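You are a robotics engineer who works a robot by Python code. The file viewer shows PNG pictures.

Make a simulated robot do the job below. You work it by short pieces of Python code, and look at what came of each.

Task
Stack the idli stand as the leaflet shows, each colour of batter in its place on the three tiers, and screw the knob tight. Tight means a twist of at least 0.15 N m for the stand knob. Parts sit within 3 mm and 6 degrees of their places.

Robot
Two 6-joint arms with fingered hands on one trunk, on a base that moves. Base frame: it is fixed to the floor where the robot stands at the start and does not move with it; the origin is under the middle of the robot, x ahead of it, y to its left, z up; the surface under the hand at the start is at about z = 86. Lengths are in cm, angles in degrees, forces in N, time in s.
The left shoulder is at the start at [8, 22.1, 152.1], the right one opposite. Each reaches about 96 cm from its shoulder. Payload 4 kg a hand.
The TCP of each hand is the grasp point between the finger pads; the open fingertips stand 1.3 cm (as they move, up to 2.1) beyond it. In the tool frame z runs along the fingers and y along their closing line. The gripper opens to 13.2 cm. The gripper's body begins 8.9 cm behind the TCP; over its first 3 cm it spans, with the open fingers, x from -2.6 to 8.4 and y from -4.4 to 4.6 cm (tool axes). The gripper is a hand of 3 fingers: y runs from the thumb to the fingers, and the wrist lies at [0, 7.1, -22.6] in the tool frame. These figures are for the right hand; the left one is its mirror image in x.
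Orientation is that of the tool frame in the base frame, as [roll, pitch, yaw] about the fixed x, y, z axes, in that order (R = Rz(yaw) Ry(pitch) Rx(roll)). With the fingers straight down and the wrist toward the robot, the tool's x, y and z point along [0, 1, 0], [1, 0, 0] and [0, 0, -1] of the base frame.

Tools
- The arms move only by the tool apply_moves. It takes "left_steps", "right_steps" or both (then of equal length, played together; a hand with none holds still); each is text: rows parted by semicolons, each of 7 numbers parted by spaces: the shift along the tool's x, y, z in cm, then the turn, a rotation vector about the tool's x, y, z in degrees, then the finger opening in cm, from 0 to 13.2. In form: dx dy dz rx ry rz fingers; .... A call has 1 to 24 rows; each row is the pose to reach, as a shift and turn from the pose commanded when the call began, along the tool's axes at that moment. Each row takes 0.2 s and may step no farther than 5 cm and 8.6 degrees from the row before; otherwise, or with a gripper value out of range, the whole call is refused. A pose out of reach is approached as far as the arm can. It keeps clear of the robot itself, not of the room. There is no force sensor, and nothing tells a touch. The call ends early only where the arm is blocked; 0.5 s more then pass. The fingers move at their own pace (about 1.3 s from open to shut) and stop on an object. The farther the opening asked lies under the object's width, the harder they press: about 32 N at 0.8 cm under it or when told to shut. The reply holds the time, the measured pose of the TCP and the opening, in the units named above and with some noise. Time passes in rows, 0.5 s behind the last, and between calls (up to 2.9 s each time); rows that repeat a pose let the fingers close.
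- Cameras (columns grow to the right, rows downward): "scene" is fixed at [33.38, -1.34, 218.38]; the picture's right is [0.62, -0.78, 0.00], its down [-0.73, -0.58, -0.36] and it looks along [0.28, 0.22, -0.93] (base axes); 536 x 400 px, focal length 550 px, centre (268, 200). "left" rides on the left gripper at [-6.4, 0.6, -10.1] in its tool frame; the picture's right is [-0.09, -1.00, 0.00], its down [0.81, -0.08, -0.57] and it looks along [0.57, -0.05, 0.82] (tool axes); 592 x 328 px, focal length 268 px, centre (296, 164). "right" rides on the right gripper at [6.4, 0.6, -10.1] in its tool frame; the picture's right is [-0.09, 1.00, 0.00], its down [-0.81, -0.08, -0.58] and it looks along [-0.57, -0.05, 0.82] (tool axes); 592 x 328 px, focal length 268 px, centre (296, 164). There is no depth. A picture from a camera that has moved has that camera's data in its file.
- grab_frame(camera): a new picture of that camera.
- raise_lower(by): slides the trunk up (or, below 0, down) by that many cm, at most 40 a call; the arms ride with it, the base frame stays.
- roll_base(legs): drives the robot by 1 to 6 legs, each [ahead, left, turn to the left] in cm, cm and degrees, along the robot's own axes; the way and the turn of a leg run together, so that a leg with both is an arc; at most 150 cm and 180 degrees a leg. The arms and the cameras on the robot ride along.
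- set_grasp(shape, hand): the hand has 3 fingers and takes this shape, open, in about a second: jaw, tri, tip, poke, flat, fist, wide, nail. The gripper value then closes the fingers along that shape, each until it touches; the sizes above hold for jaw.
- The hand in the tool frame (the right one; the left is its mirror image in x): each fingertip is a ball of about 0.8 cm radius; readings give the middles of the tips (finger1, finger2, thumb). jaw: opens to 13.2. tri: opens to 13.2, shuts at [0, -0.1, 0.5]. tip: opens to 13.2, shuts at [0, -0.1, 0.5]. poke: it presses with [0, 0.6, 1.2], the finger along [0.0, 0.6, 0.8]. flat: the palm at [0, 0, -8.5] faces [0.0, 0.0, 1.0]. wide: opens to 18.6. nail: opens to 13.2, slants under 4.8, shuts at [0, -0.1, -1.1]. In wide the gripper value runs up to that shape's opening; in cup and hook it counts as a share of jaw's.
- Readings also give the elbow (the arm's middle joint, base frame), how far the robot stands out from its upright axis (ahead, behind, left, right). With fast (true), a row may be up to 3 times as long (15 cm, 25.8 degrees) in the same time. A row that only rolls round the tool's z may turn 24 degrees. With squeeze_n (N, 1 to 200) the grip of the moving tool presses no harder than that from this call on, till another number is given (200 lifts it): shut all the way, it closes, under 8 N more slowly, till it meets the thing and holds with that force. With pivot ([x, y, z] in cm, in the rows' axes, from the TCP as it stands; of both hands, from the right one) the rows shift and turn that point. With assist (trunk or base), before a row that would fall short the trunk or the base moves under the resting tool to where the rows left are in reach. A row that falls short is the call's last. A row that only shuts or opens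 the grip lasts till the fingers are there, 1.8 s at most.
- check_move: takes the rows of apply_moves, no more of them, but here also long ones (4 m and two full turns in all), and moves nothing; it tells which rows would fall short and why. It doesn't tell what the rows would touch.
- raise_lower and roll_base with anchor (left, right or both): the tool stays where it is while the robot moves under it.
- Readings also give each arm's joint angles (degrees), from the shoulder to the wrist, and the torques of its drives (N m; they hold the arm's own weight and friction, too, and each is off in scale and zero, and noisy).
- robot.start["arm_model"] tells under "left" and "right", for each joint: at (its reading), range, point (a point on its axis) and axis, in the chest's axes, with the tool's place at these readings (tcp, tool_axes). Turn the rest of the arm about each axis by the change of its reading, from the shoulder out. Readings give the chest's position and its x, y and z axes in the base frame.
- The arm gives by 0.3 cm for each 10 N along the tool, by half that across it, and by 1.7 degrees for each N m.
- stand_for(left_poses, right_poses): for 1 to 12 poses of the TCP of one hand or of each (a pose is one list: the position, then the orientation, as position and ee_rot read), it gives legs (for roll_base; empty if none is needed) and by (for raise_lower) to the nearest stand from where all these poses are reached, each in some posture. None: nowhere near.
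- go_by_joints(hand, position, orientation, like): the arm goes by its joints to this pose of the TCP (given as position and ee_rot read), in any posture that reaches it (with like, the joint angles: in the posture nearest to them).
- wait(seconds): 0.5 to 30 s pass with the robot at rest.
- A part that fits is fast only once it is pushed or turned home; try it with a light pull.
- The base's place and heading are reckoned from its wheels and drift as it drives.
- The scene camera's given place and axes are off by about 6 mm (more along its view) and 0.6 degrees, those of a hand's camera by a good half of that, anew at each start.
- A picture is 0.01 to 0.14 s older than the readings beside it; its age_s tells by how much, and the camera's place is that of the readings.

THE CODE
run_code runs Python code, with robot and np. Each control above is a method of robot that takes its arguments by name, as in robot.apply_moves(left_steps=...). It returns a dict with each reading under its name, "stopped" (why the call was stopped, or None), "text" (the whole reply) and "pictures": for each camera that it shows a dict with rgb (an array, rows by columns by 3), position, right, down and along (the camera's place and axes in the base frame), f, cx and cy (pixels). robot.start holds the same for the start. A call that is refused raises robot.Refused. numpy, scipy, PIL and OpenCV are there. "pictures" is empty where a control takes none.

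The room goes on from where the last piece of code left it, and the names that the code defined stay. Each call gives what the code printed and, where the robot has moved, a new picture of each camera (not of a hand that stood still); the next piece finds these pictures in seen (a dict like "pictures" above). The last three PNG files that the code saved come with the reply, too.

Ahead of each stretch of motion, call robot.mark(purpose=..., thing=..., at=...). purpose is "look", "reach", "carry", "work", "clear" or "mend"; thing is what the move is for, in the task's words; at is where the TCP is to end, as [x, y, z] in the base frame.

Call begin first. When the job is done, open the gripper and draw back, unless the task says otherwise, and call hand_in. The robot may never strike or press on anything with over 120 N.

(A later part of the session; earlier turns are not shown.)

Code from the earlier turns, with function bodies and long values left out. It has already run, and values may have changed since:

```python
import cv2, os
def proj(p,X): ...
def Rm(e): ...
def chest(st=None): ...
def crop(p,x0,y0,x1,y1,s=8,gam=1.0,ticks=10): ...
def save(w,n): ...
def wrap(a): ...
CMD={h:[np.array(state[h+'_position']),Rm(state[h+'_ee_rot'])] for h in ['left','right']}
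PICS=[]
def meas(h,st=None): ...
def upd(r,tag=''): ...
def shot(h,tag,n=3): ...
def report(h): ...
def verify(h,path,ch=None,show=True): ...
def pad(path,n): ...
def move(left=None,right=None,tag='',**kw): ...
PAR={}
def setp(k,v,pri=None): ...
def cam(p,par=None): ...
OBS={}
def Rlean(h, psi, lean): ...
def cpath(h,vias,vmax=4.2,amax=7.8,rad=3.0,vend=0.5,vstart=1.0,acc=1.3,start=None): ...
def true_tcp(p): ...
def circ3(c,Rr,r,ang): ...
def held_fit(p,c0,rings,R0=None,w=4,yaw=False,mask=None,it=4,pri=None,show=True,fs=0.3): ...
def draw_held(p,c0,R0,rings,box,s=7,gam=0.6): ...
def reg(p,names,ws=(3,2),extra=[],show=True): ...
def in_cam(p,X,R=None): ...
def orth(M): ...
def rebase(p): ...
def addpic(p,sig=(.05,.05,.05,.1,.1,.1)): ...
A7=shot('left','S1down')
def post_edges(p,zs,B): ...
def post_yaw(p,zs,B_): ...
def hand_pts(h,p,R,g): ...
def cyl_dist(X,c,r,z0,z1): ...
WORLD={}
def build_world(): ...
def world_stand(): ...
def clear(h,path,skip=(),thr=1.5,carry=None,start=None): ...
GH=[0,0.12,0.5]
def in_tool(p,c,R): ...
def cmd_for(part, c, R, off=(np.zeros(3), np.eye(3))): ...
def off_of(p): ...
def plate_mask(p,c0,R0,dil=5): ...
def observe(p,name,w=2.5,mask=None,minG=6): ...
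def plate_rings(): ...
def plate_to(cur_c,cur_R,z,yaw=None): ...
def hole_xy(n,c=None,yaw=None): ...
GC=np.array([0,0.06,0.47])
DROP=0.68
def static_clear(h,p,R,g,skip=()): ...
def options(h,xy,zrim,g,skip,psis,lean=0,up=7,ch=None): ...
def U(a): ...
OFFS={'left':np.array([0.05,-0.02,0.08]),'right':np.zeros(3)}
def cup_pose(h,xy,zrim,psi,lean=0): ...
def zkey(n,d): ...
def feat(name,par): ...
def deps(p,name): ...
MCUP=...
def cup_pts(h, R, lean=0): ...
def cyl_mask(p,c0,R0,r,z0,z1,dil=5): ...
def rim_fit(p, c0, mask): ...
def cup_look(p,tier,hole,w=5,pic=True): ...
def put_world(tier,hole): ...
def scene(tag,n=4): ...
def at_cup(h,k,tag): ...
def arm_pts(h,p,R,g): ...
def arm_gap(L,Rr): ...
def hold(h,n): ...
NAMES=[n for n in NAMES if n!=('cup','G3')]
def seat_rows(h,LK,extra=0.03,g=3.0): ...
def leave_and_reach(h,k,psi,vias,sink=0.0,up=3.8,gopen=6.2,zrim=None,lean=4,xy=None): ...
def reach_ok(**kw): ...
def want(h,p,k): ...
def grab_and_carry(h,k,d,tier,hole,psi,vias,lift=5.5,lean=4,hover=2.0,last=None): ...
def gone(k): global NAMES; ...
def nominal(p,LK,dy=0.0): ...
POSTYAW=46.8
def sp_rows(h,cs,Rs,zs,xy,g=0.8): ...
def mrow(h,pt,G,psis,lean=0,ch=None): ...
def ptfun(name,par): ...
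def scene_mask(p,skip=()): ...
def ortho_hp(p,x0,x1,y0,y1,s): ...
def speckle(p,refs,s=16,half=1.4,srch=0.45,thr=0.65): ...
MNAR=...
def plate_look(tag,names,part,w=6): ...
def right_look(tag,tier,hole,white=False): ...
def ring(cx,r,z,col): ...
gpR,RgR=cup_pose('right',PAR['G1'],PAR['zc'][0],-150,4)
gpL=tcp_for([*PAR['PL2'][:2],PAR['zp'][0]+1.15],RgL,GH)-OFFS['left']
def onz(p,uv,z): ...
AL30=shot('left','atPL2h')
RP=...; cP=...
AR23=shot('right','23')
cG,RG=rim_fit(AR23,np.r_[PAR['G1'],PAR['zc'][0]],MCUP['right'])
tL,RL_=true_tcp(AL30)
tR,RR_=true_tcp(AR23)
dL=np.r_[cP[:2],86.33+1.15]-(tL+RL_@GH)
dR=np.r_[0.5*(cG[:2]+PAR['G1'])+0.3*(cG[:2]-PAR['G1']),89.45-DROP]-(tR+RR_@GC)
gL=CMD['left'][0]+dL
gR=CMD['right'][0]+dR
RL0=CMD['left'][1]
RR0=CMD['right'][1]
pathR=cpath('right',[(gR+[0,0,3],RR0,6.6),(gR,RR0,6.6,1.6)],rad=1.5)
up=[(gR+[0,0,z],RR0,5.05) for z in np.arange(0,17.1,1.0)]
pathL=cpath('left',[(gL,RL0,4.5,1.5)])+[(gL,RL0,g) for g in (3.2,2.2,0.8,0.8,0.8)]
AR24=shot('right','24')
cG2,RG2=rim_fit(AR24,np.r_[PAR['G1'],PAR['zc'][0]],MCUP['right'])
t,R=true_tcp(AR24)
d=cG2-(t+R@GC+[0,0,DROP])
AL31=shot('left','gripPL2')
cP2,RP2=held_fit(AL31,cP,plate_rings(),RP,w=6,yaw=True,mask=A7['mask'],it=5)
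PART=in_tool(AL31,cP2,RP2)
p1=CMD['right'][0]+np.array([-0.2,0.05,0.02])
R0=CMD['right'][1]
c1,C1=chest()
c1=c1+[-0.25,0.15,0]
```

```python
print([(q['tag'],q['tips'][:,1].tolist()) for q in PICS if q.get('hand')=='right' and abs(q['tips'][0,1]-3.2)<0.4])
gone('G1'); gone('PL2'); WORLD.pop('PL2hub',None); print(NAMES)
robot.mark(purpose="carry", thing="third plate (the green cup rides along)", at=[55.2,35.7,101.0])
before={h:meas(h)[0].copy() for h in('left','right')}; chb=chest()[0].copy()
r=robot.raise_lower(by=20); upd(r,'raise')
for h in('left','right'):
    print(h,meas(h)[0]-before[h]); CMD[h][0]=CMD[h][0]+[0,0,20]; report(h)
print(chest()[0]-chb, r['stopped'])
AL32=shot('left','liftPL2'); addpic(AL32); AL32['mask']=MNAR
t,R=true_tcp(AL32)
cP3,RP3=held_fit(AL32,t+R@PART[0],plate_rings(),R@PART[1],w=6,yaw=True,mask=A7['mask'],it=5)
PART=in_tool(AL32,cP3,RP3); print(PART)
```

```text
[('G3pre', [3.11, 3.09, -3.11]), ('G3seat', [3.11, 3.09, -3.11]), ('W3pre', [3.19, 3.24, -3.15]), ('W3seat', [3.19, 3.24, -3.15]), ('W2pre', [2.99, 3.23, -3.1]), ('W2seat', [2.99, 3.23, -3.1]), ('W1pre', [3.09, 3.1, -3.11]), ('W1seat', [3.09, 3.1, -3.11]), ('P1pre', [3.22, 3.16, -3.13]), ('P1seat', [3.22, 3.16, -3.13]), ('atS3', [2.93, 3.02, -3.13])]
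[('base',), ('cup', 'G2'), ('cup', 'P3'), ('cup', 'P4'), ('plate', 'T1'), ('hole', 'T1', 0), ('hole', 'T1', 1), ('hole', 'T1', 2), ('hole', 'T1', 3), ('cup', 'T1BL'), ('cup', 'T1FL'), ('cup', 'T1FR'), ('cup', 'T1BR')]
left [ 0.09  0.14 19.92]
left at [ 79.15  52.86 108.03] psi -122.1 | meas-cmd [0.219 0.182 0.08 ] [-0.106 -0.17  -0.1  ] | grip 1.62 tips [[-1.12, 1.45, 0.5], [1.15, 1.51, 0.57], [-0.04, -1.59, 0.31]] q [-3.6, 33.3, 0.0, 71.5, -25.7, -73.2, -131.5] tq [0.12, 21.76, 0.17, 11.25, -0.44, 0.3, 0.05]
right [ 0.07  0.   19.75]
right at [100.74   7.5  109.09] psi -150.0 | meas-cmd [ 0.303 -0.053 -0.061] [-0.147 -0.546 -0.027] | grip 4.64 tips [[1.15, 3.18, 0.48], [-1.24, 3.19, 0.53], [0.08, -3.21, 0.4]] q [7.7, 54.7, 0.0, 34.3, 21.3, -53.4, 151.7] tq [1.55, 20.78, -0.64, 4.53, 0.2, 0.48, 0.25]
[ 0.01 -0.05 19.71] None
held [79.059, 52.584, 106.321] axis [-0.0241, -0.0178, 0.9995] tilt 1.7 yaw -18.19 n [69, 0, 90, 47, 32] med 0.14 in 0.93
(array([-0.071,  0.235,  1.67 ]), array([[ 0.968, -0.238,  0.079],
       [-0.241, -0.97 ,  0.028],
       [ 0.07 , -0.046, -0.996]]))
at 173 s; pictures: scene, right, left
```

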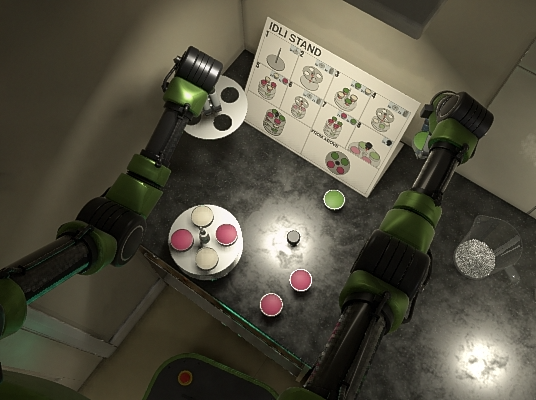

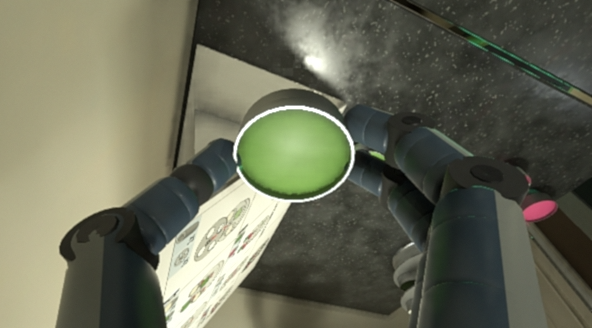

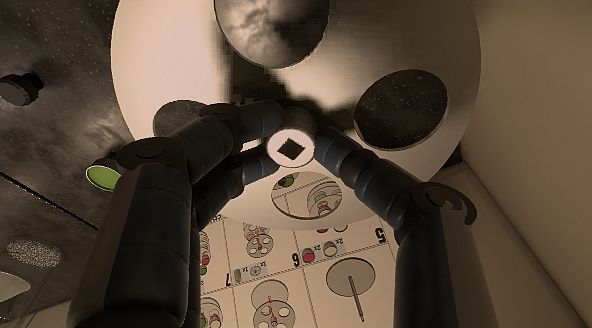

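```python
PART=(PART[0],PART[1]@Rm([0,0,90]))
offR=off_of(AL32)[1]
pt,Rt=cmd_for(PART,[*PAR['base'],104.7],Rm([0,0,POSTYAW]),(np.array([0.12,0.05,0.0]),offR))
print(pt,np.degrees(np.arctan2(Rt[1,1],Rt[0,1])))
path=cpath('left',[(pt+[1.0,0.7,0.9],Rt,0.8),(pt,Rt,0.8,1.5)],vmax=3.8,acc=1.0,rad=1.0)
pp=np.array([(*(PART[0]+PART[1]@[r_*np.cos(a),r_*np.sin(a),-0.1]),0.1) for r_ in(0.5,1.5,3,5,7,8.6) for a in np.radians(np.arange(0,360,10))])
verify('left',path); clear('left',path,thr=4,carry=(1.6,pp)); arm_gap(path,None)
if reach_ok(left=path):
    r=move(path,None)
    AL33,cP,RP,PART=plate_look('PL2over',[('cup','P3'),('cup','P4'),('cup','G2')],PART)
    save(draw_held(AL33,cP,RP,plate_rings(),(100,0,500,260),3,0.7),'a.png')
```

```text
[ 55.284  35.764 106.363] -147.00850609810098
left rows 11 maxstep 3.59 cm 3.2 deg min margin 24.1 at 10 jump 7 qend [ -19.   -6.    0.  123.  -19.  -83. -145.]
  clearance {'stud': (1.26, 10), 'post': (3.2, 10)}
  arm gap 25.6 at 10
left at [ 55.36  35.83 106.6 ] psi -147.0 | meas-cmd [0.076 0.066 0.237] [ 0.024 -0.068 -0.014] | grip 1.62 tips [[-1.16, 1.38, 0.55], [1.22, 1.34, 0.4], [-0.04, -1.59, 0.31]] q [-19.4, -5.8, 0.0, 122.7, -19.2, -82.9, -144.9] tq [-0.32, 8.79, 0.35, 9.92, -0.34, 0.44, 0.09]
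t 175.6 chest [15.2, 12.52, 154.99] stopped None
speckle 349 of 387 median shift [0.001 0.009] spread [0.075 0.065]
speckle 359 of 390 median shift [-0.003  0.001] spread [0.073 0.059]
d_leftPL2over [0.015, -0.047, 0.012, 0.054, -0.028, -0.022] +- [0.02, 0.01, 0.02, 0.02, 0.03, 0.02]
  pic left PL2over 82 med 1.66 in 0.48
held [55.18, 35.563, 104.912] axis [-0.002, 0.0188, 0.9998] tilt 1.1 yaw 47.76 n [67, 95, 63, 30, 0] med 0.19 in 0.94
off [0.083 0.013 0.221] err [-0.02  -0.047] part [-0.051  0.227  1.68 ]
at 176 s; pictures: scene, left, a.png
```

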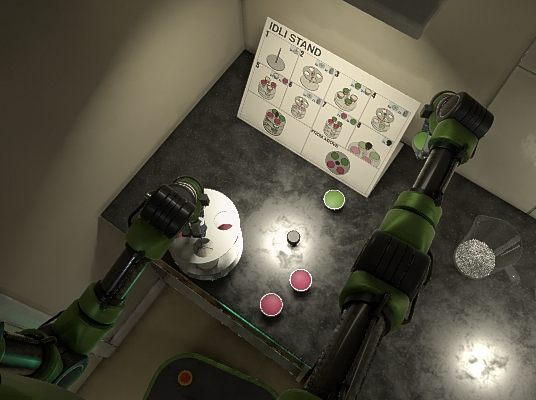

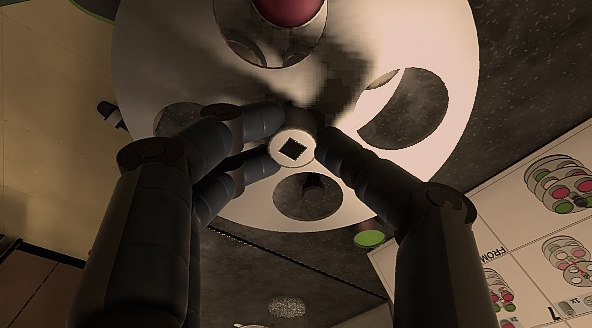

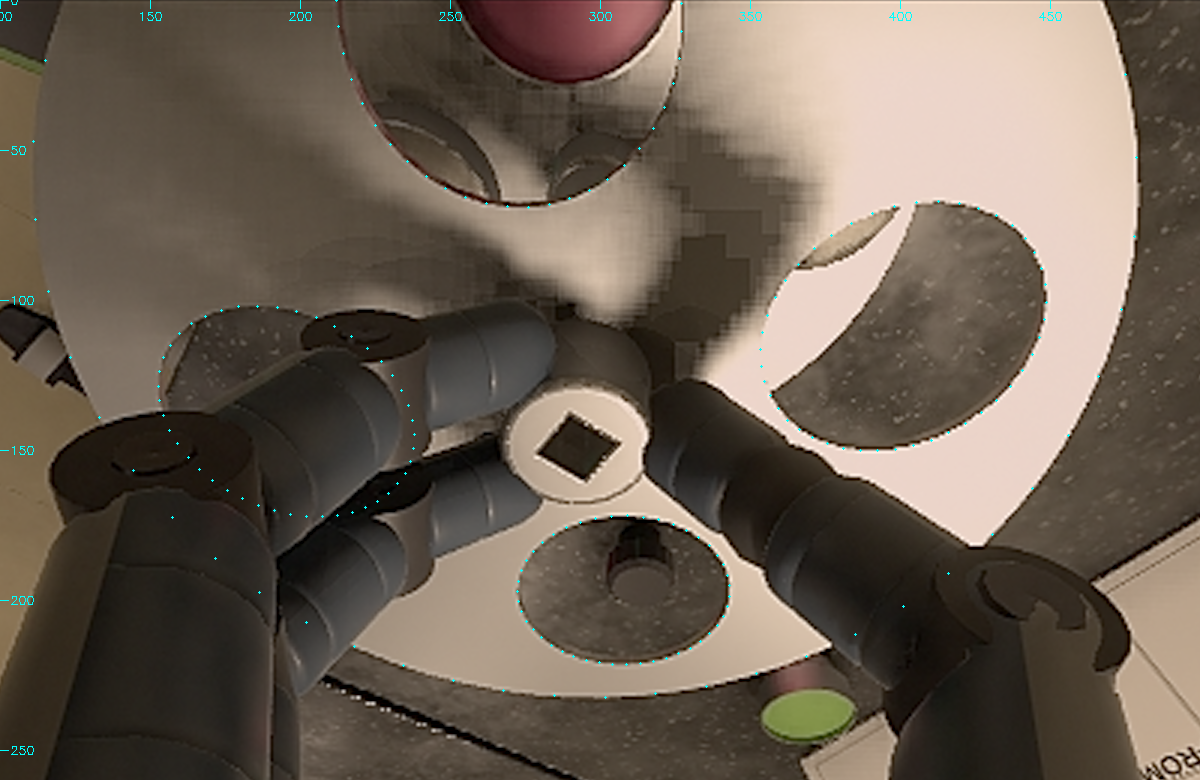

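```python
def over(p,items,box,s=3,gam=0.7,name='a.png'):
    w=crop(p,*box,s,gam,10 if s>=4 else 50)
    for ctr,r_,col in items:
        for u,v in (proj(cam(p),circ3(np.array(ctr,float),np.eye(3),r_,np.radians(np.arange(0,360,3 if r_>5 else 8))))-box[:2])*s:
            if abs(u)<1e4 and abs(v)<1e4: cv2.circle(w,(int(u),int(v)),1,col,-1)
    save(w,name)
it=[((*PAR['T2'][:2],94.53),8.7,(0,255,255)),((*PAR['G2'],89.43),2.65,(255,0,0)),((70,20.43,89.35),1.65,(255,0,0))]
for ho in ('BL','FL','FR','BR'): it.append(((*hole_xy(ho,PAR['T2'],PAR['T2'][2]),96.3),2.65,(255,255,0)))
over(AL33,it,(200,0,460,260),4)
print([ (k,len(v[2])) for k,v in OBS.items() if 'PL2over' in k[0]])
```

```text
[(('leftPL2over', ('cup', 'G2')), 82)]
at 176 s; pictures: a.png
```

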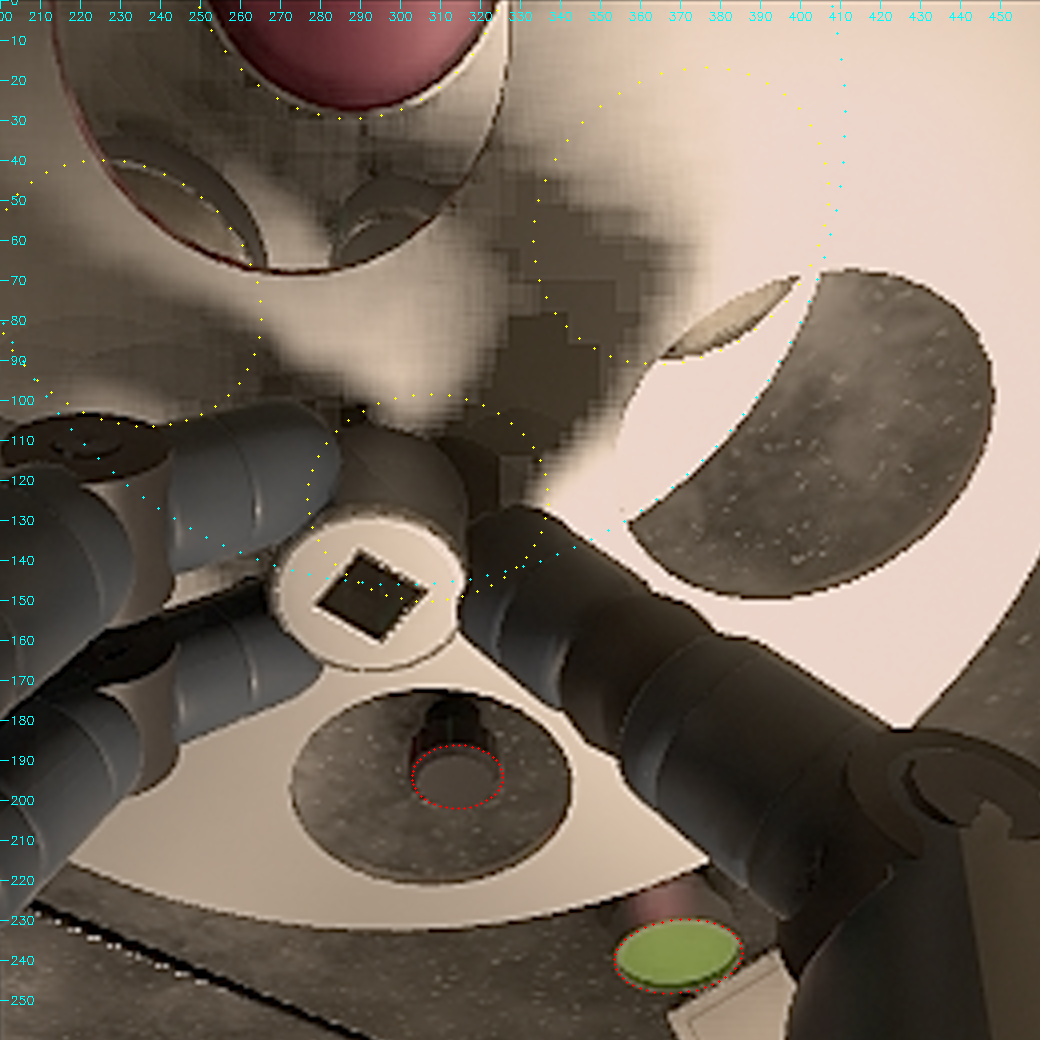

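```python
path=[(*plate_to(cP,RP,z),0.8) for z in (104.2,103.55,103.0,102.4,101.95)]
verify('left',path)
r=move(path,None)
AL34,cP,RP,PART=plate_look('PL2stud',[],PART)
save(draw_held(AL34,cP,RP,plate_rings(),(200,60,400,240),5,0.7),'a.png')
```

```text
left rows 5 maxstep 0.71 cm 1.5 deg min margin 25.4 at 0 jump 1 qend [ -20.   -7.    0.  119.  -20.  -78. -144.]
left at [ 55.49  35.98 103.49] psi -148.0 | meas-cmd [0.181 0.198 0.086] [ 0.036  0.165 -0.024] | grip 1.62 tips [[-1.16, 1.38, 0.55], [1.22, 1.34, 0.4], [-0.04, -1.59, 0.31]] q [-19.9, -6.9, 0.0, 118.4, -20.1, -77.9, -144.1] tq [0.88, 8.01, 0.34, 10.78, -0.32, 0.56, 0.07]
t 177.0 chest [15.2, 12.51, 154.99] stopped None
speckle 384 of 429 median shift [-0.076  0.084] spread [0.086 0.058]
speckle 380 of 428 median shift [0.    0.003] spread [0.082 0.058]
d_leftPL2stud [0.072, -0.068, -0.017, -0.025, -0.013, 0.004] +- [0.01, 0.01, 0.01, 0.01, 0.03, 0.01]
held [55.345, 35.636, 101.848] axis [0.0053, 0.0028, 1.0] tilt 0.3 yaw 46.96 n [63, 99, 66, 30, 0] med 0.19 in 0.92
off [0.237 0.037 0.115] err [0.145 0.026] part [-0.05   0.23   1.676]
at 177 s; pictures: scene, left, a.png
```

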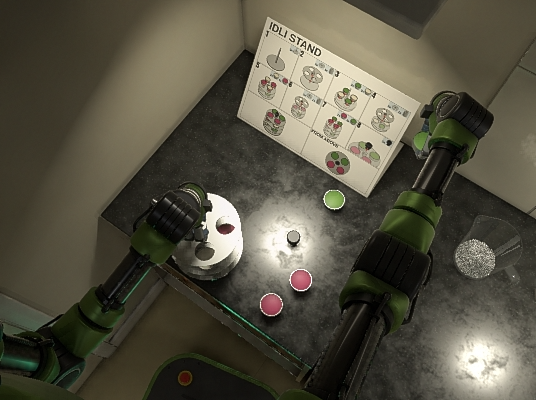

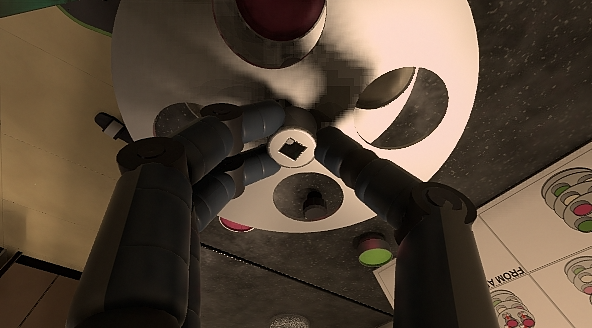

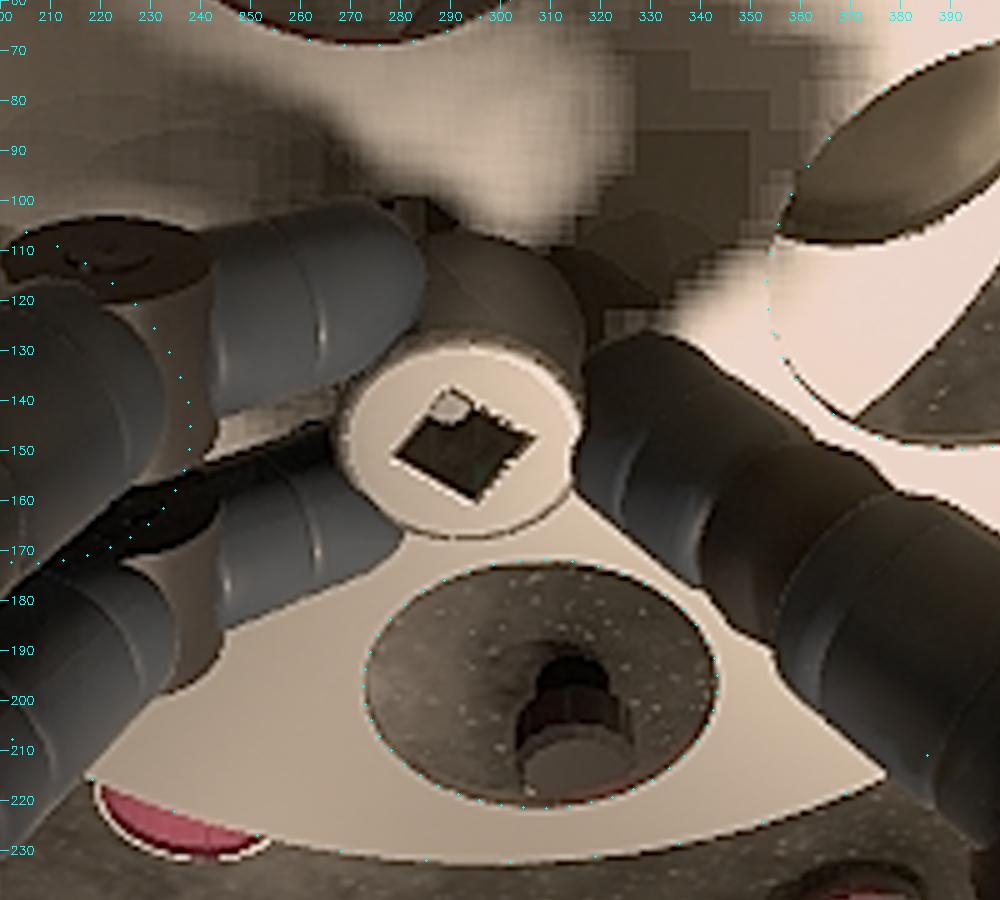

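```python
c=cam(AL34)
print(proj(c,np.array([[*PAR['base'],103.25]])), onz(AL34,(289.8,141.3),103.25))
w=crop(AL34,265,125,320,170,18,0.7)
def dot(X,col,r=3):
    u,v=(proj(c,np.array([X]))[0]-(265,125))*18; cv2.circle(w,(int(u),int(v)),r,col,-1)
for a in range(4):
    dot(cP+RP@[0.626*np.cos(a*np.pi/2),0.626*np.sin(a*np.pi/2),1.9],(0,255,255))
for X in circ3(np.array([*PAR['base'],103.25]),np.eye(3),0.17,np.radians(np.arange(0,360,30))): dot(X,(255,0,0),2)
save(w,'a.png')
for q in PICS:
    if q.get('tag') in('PL3stud','PL3sq','PL3over'): print(q['tag'],q['cmd'][0],off_of(q)[0])
```

```text
[[289.442 141.688]] [ 55.2    35.638 103.25 ]
PL3over [ 55.137  35.683 106.398] [ 0.142  0.122 -0.097]
PL3stud [ 55.344  35.711 103.671] [ 0.059  0.043 -0.01 ]
PL3sq [ 55.388  35.771 102.585] [0.073 0.011 0.039]
at 177 s; pictures: a.png
```

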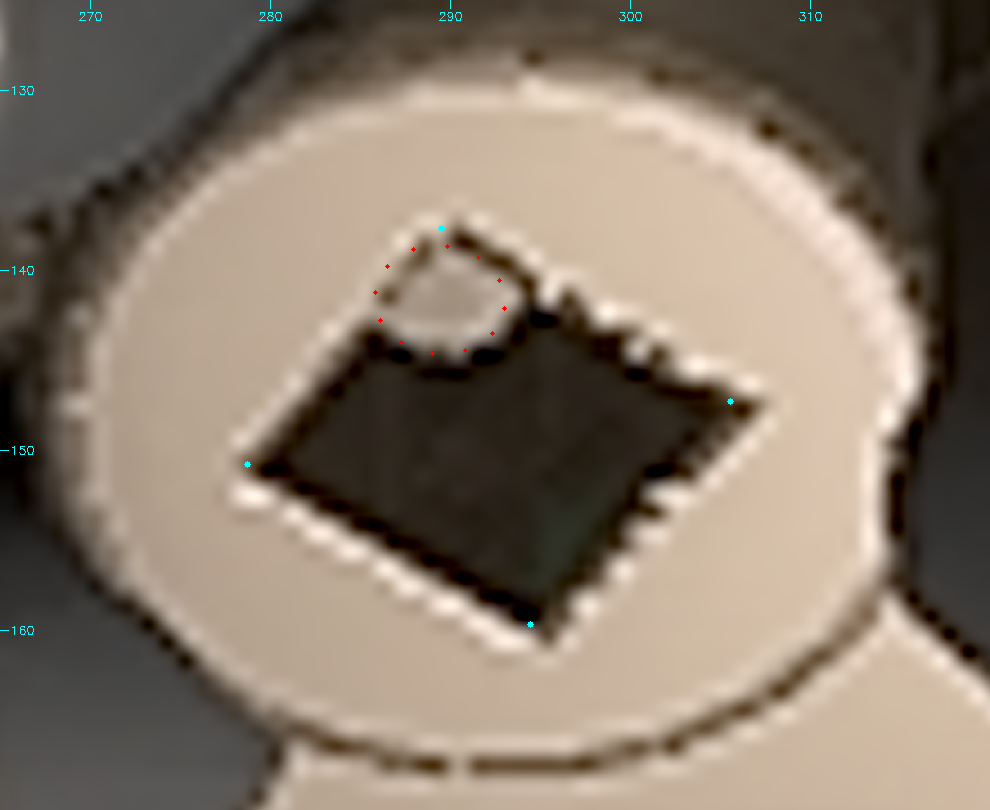

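```python
path=[(*plate_to(cP,RP,z),0.8) for z in (101.8,101.6,101.3,100.95)]
verify('left',path)
r=move(path,None)
AL35,cP,RP,PART=plate_look('PL2sq',[],PART)
save(draw_held(AL35,cP,RP,plate_rings(),(200,60,400,240),5,0.7),'a.png')
```

```text
left rows 4 maxstep 0.35 cm 0.4 deg min margin 28.0 at 0 jump 1 qend [ -20.   -8.    0.  118.  -20.  -76. -143.]
left at [ 55.33  35.76 102.53] psi -148.0 | meas-cmd [0.173 0.009 0.024] [0.176 0.185 0.163] | grip 1.62 tips [[-1.16, 1.38, 0.55], [1.22, 1.34, 0.4], [-0.04, -1.59, 0.31]] q [-20.3, -7.7, 0.0, 117.5, -20.8, -76.1, -143.1] tq [0.47, 7.59, 0.12, 11.07, -0.35, 0.43, -0.02]
t 178.3 chest [15.22, 12.51, 154.99] stopped None
speckle 372 of 447 median shift [-0.124  0.2  ] spread [0.096 0.086]
speckle 410 of 450 median shift [-0.002  0.005] spread [0.077 0.055]
d_leftPL2sq [0.051, -0.003, 0.048, -0.029, -0.069, -0.055] +- [0.01, 0.01, 0.01, 0.01, 0.02, 0.01]
held [55.214, 35.575, 100.918] axis [-0.0005, -0.0015, 1.0] tilt 0.1 yaw 47.06 n [62, 104, 64, 30, 0] med 0.18 in 0.92
off [ 0.238 -0.004  0.09 ] err [ 0.014 -0.035] part [-0.045  0.22   1.681]
at 178 s; pictures: scene, left, a.png
```

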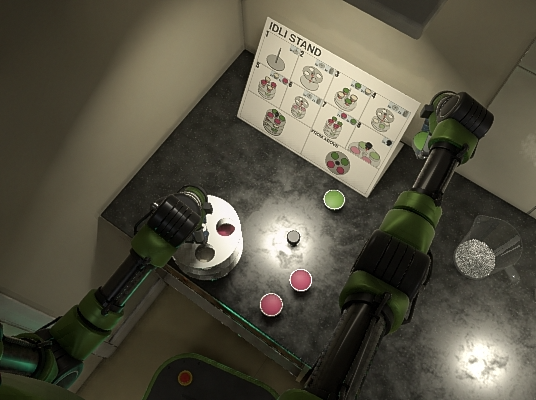

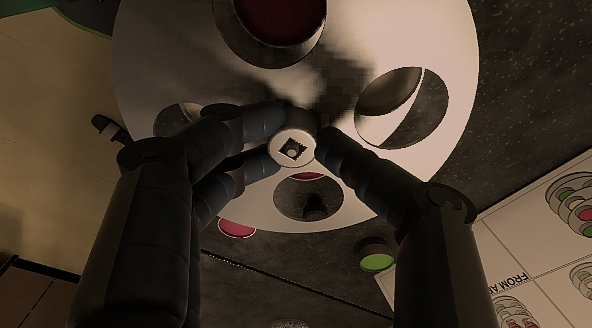

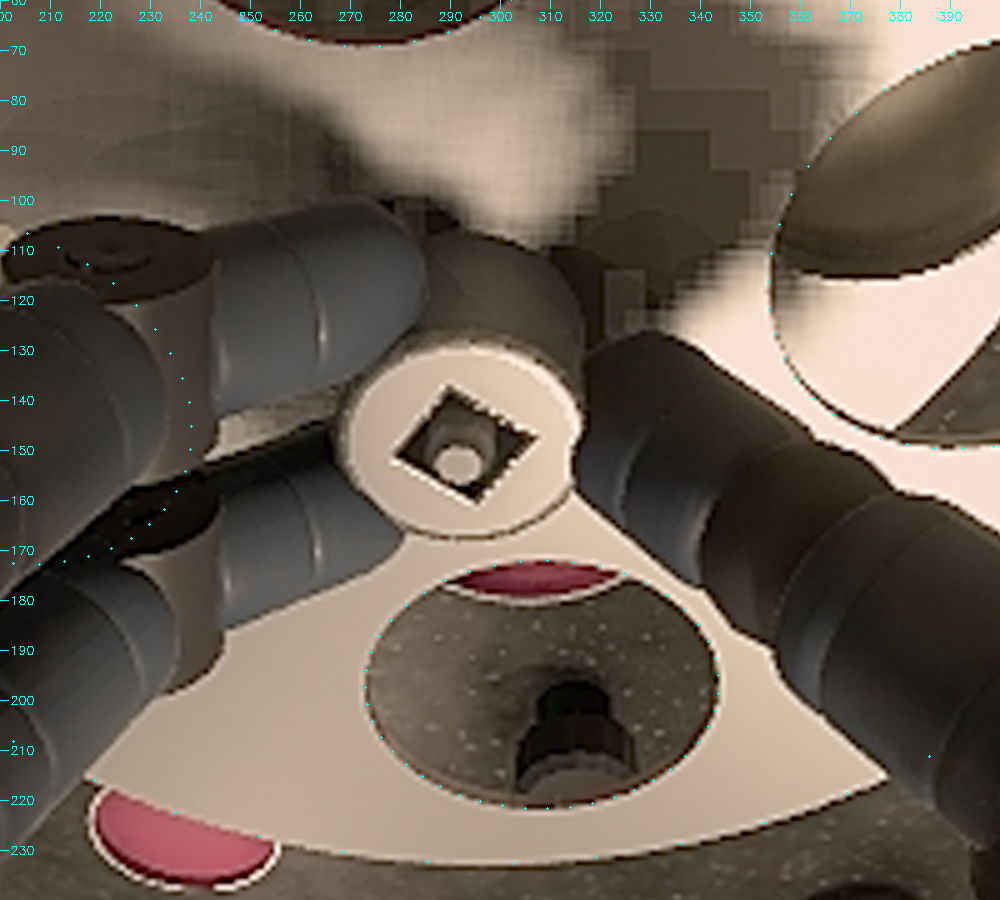

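```python
p0,R0=CMD['left']; D=cP[2]-99.42
path=[(p0-[0,0,D*u],R0,0.8) for u in (0.35,0.75,1.0)]
r=move(path,None,squeeze_n=12)
AL36,cP,RP,PART=plate_look('PL2down',[],PART)
save(draw_held(AL36,cP,RP,plate_rings(),(200,60,400,240),5,0.7),'a.png')
```

```text
left at [ 55.2   35.84 101.13] psi -147.9 | meas-cmd [0.043 0.089 0.122] [ 0.197 -0.038  0.175] | grip 1.62 tips [[-1.27, 1.33, 0.38], [1.22, 1.34, 0.4], [-0.02, -1.6, 0.34]] q [-20.4, -8.3, 0.0, 115.8, -21.1, -73.8, -142.2] tq [0.85, 6.5, 0.14, 8.1, -0.13, 0.09, 0.03]
t 179.5 chest [15.16, 12.49, 155.0] stopped None
speckle 333 of 395 median shift [-0.127  0.318] spread [0.092 0.092]
speckle 395 of 434 median shift [-0.004  0.009] spread [0.081 0.052]
d_leftPL2down [0.046, -0.045, 0.117, -0.009, -0.034, -0.084] +- [0.01, 0.01, 0.01, 0.01, 0.02, 0.01]
held [55.151, 35.57, 99.61] axis [0.0002, 0.0011, 1.0] tilt 0.1 yaw 46.87 n [62, 104, 67, 28, 0] med 0.14 in 0.96
off [ 0.138 -0.028  0.263] err [-0.049 -0.04 ] part [-0.043  0.185  1.662]
at 179 s; pictures: scene, left, a.png
```

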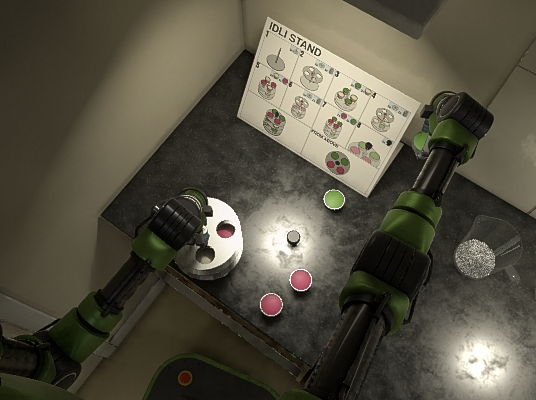

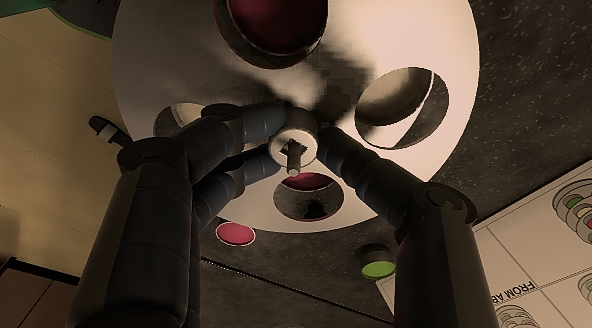

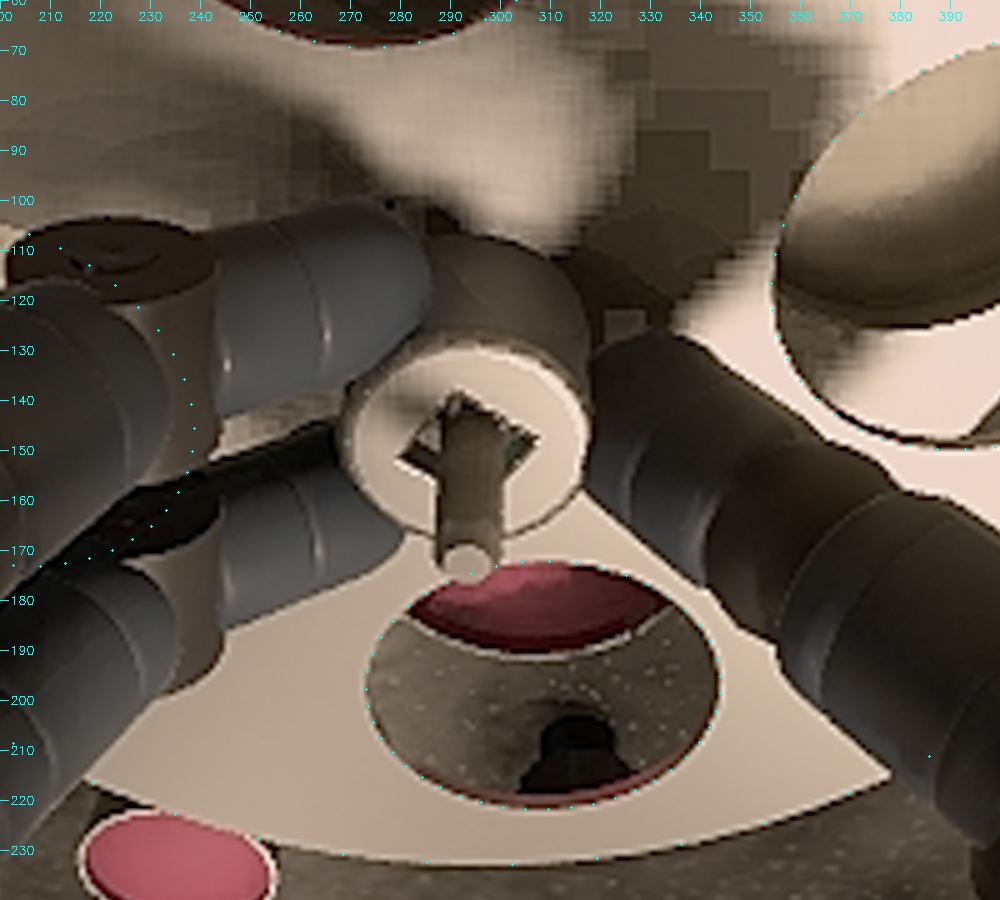

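```python
setp('T3',[55.19,35.59,46.8],[.05,.05,.5]); setp('zT3',[99.55],[.1])
WORLD['T3']=(np.array([55.19,35.6]),8.7,99.35,99.55); WORLD['T3hub']=(np.array([55.19,35.6]),1.15,99.55,101.48)
OFFS['left']=np.array([0.14,0.05,0.0])
p0,R0=CMD['left']; psi=-155
gp,Rg=cup_pose('left',PAR['P4'],PAR['zc'][0],psi,4)
rel=[(p0+[0,0,0.08],R0,2.6),(p0+[0,0,0.15],R0,3.8)]
path=rel+cpath('left',[(p0+[0,0,3.6],R0,4.0,2.0),(p0+[1.6,-3.2,4.6],R0,4.6),(np.array([gp[0]+0.7,gp[1]+2.5,103.5]),Rg,6.6),(gp+[0,0,6],Rg,6.6),(gp,Rg,6.6,1.6)],start=rel[-1],rad=2.5)
verify('left',path); clear('left',path[1:],thr=2.5,start=path[1]); arm_gap(path,None)
if reach_ok(left=path):
    robot.mark(purpose="reach", thing="pink cup", at=[float(x) for x in gp])
    r=move(path,None)
    AL37,d=at_cup('left','P4','atP4'); print(want('left',AL37,'P4'))
```

```text
left rows 16 maxstep 4.13 cm 1.8 deg min margin 27.1 at 3 jump 7 qend [ -54.   -1.    0.   88.  -36.  -68. -107.]
  clearance {'T3': (0.25, 0), 'P4': (0.54, 14), 'T3hub': (0.81, 0), 'S3on': (1.37, 0), 'post': (1.41, 0), 'table': (1.61, 14), 'stud': (1.7, 0)}
  arm gap 12.6 at 8
left at [53.51 14.31 89.22] psi -154.7 | meas-cmd [ 0.223 -0.073  0.004] [-0.133  0.048  0.293] | grip 6.51 tips [[-1.17, 4.0, 0.51], [1.21, 4.15, 0.47], [0.01, -4.18, 0.35]] q [-53.4, -0.2, 0.0, 87.2, -36.4, -67.7, -107.0] tq [-0.07, 9.71, 0.5, 9.19, -0.58, 0.24, 0.07]
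t 184.2 chest [15.17, 12.51, 155.01] stopped None
held [53.371, 14.408, 89.385] axis [-0.001, 0.0011, 1.0] tilt 0.1 yaw -0.00 n [120, 120] med 0.13 in 1.00
cup minus wanted [-0.134  0.077 -0.043] model diff [-0.016  0.031 -0.042]
[-0.118  0.047 -0.   ]
at 184 s; pictures: scene, left
```

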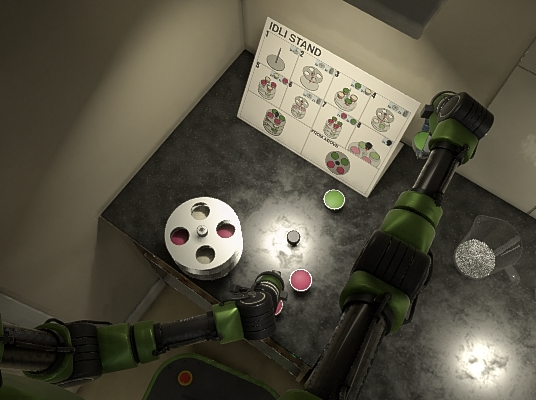

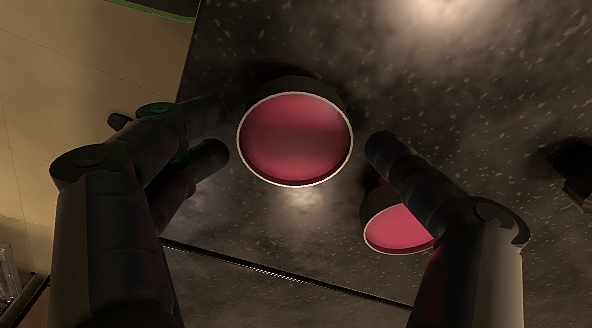

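```python
R0=CMD['left'][1]; Rm1=Rlean('left',-145,4); Rt=Rlean('left',-135,4)
vias=[(np.array([52.5,18.5,104.5]),Rm1,3.0),(np.array([49.3,33.0,106.0]),Rt,3.0)]
path,tp=grab_and_carry('left','P4',d,'T3','FL',-135,vias,lift=8,last=np.array([-0.3,0,1.8]))
arm_gap(path,None); print(tp,len(path)); reach_ok(left=path)
```

```text
left rows 17 maxstep 3.97 cm 4.7 deg min margin 18.6 at 12 jump 7 qend [ -17.  -14.    0.  124.  -26.  -79. -135.]
  clearance {'table': (0.43, 0), 'T3': (0.52, 12), 'T3hub': (1.57, 12)}
  arm gap 12.6 at 8
[ 51.205  39.234 103.109] 17
at 184 s; pictures: scene
```

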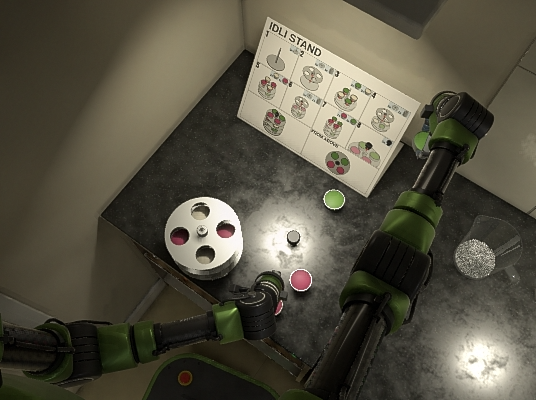

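```python
robot.mark(purpose="carry", thing="pink cup (third tier, front left)", at=[float(tp[0]),float(tp[1]),float(tp[2]-2)])
r=move(path,None,squeeze_n=8); gone('P4')
AL38=shot('left','P4pre'); addpic(AL38)
LK=cup_look(AL38,'T3','FL')
```

```text
left at [ 51.23  39.19 103.22] psi -135.0 | meas-cmd [ 0.025 -0.044  0.111] [ 0.     0.141 -0.007] | grip 4.58 tips [[-1.22, 3.07, 0.47], [1.2, 3.11, 0.51], [0.06, -3.16, 0.32]] q [-16.7, -13.4, 0.0, 123.7, -25.8, -79.2, -134.6] tq [-0.1, 5.99, 0.09, 9.83, -0.51, 0.39, 0.08]
t 188.6 chest [15.27, 12.45, 154.89] stopped None
held [51.187, 39.114, 103.442] axis [-0.0064, -0.0023, 1.0] tilt 0.4 yaw -0.00 n [52, 77] med 0.16 in 0.98
held [55.148, 35.633, 99.587] axis [-0.0002, -0.0009, 1.0] tilt 0.1 yaw 47.09 n [161, 41, 25, 31, 105] med 0.15 in 0.95
hole [51.266 39.242 99.59 ] foot-hole [-0.059 -0.121  0.652] cup in tool [ 0.069  0.16  -0.228] meas off [0.057 0.031 0.101]
at 189 s; pictures: scene, left, a.png
```

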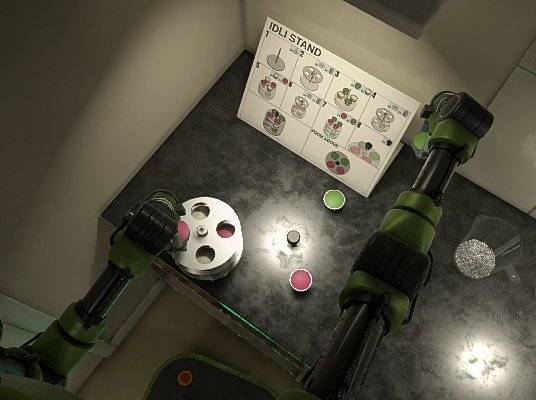

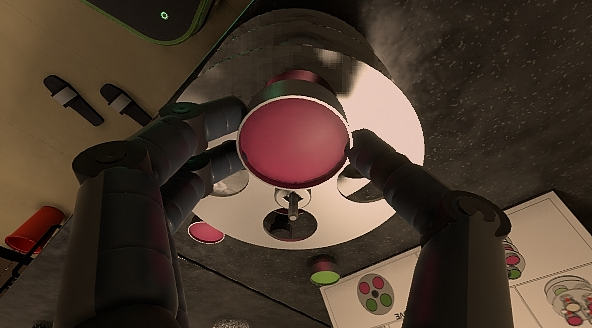

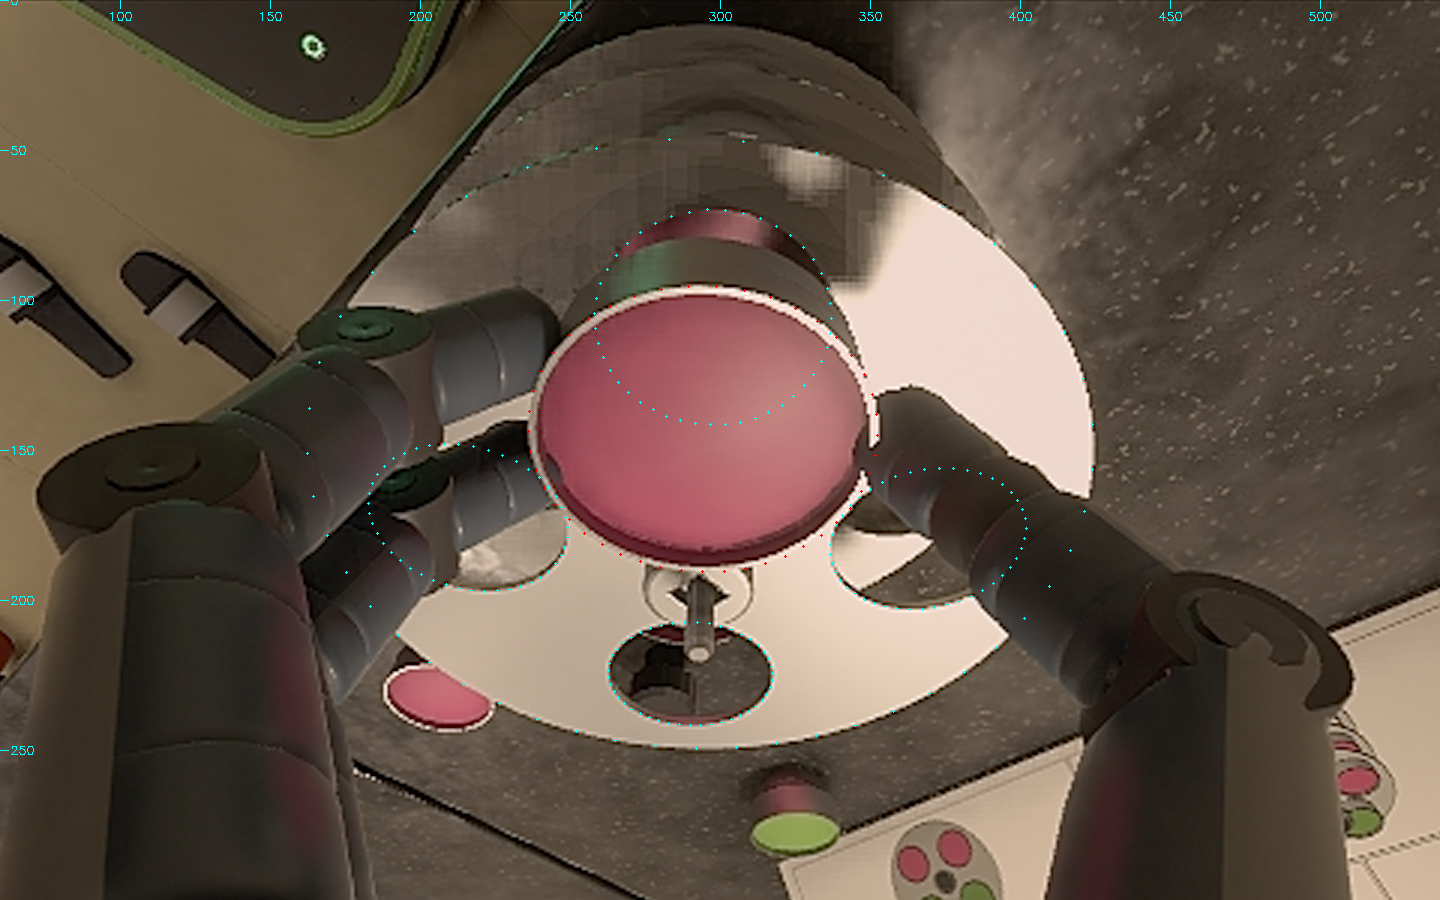

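```python
path=seat_rows('left',LK,extra=0.03)
verify('left',path)
r=move(path,None)
AL39=shot('left','P4seat'); addpic(AL39)
LK2=cup_look(AL39,'T3','FL')
```

```text
left rows 5 maxstep 0.60 cm 0.4 deg min margin 23.7 at 0 jump 1 qend [ -16.  -14.    0.  121.  -26.  -76. -134.]
left at [ 51.55  39.29 101.35] psi -135.0 | meas-cmd [ 0.267 -0.07   0.294] [ 0.171 -0.287 -0.   ] | grip 4.58 tips [[-1.22, 3.07, 0.47], [1.2, 3.11, 0.51], [0.06, -3.16, 0.32]] q [-16.6, -13.8, 0.0, 120.6, -26.1, -75.9, -133.1] tq [-0.36, 5.22, -0.18, 9.84, -0.47, 0.41, 0.02]
t 189.9 chest [15.28, 12.46, 154.89] stopped None
held [51.418, 39.156, 101.497] axis [-0.0065, -0.0036, 1.0] tilt 0.4 yaw -0.00 n [52, 77] med 0.14 in 1.00
held [55.178, 35.571, 99.686] axis [-0.001, -0.0009, 1.0] tilt 0.1 yaw 47.03 n [160, 70, 0, 47, 100] med 0.14 in 0.96
hole [51.3   39.184 99.686] foot-hole [ 0.139 -0.017 -1.389] cup in tool [ 0.069  0.16  -0.223] meas off [ 0.211 -0.053  0.213]
at 190 s; pictures: scene, left, a.png
```

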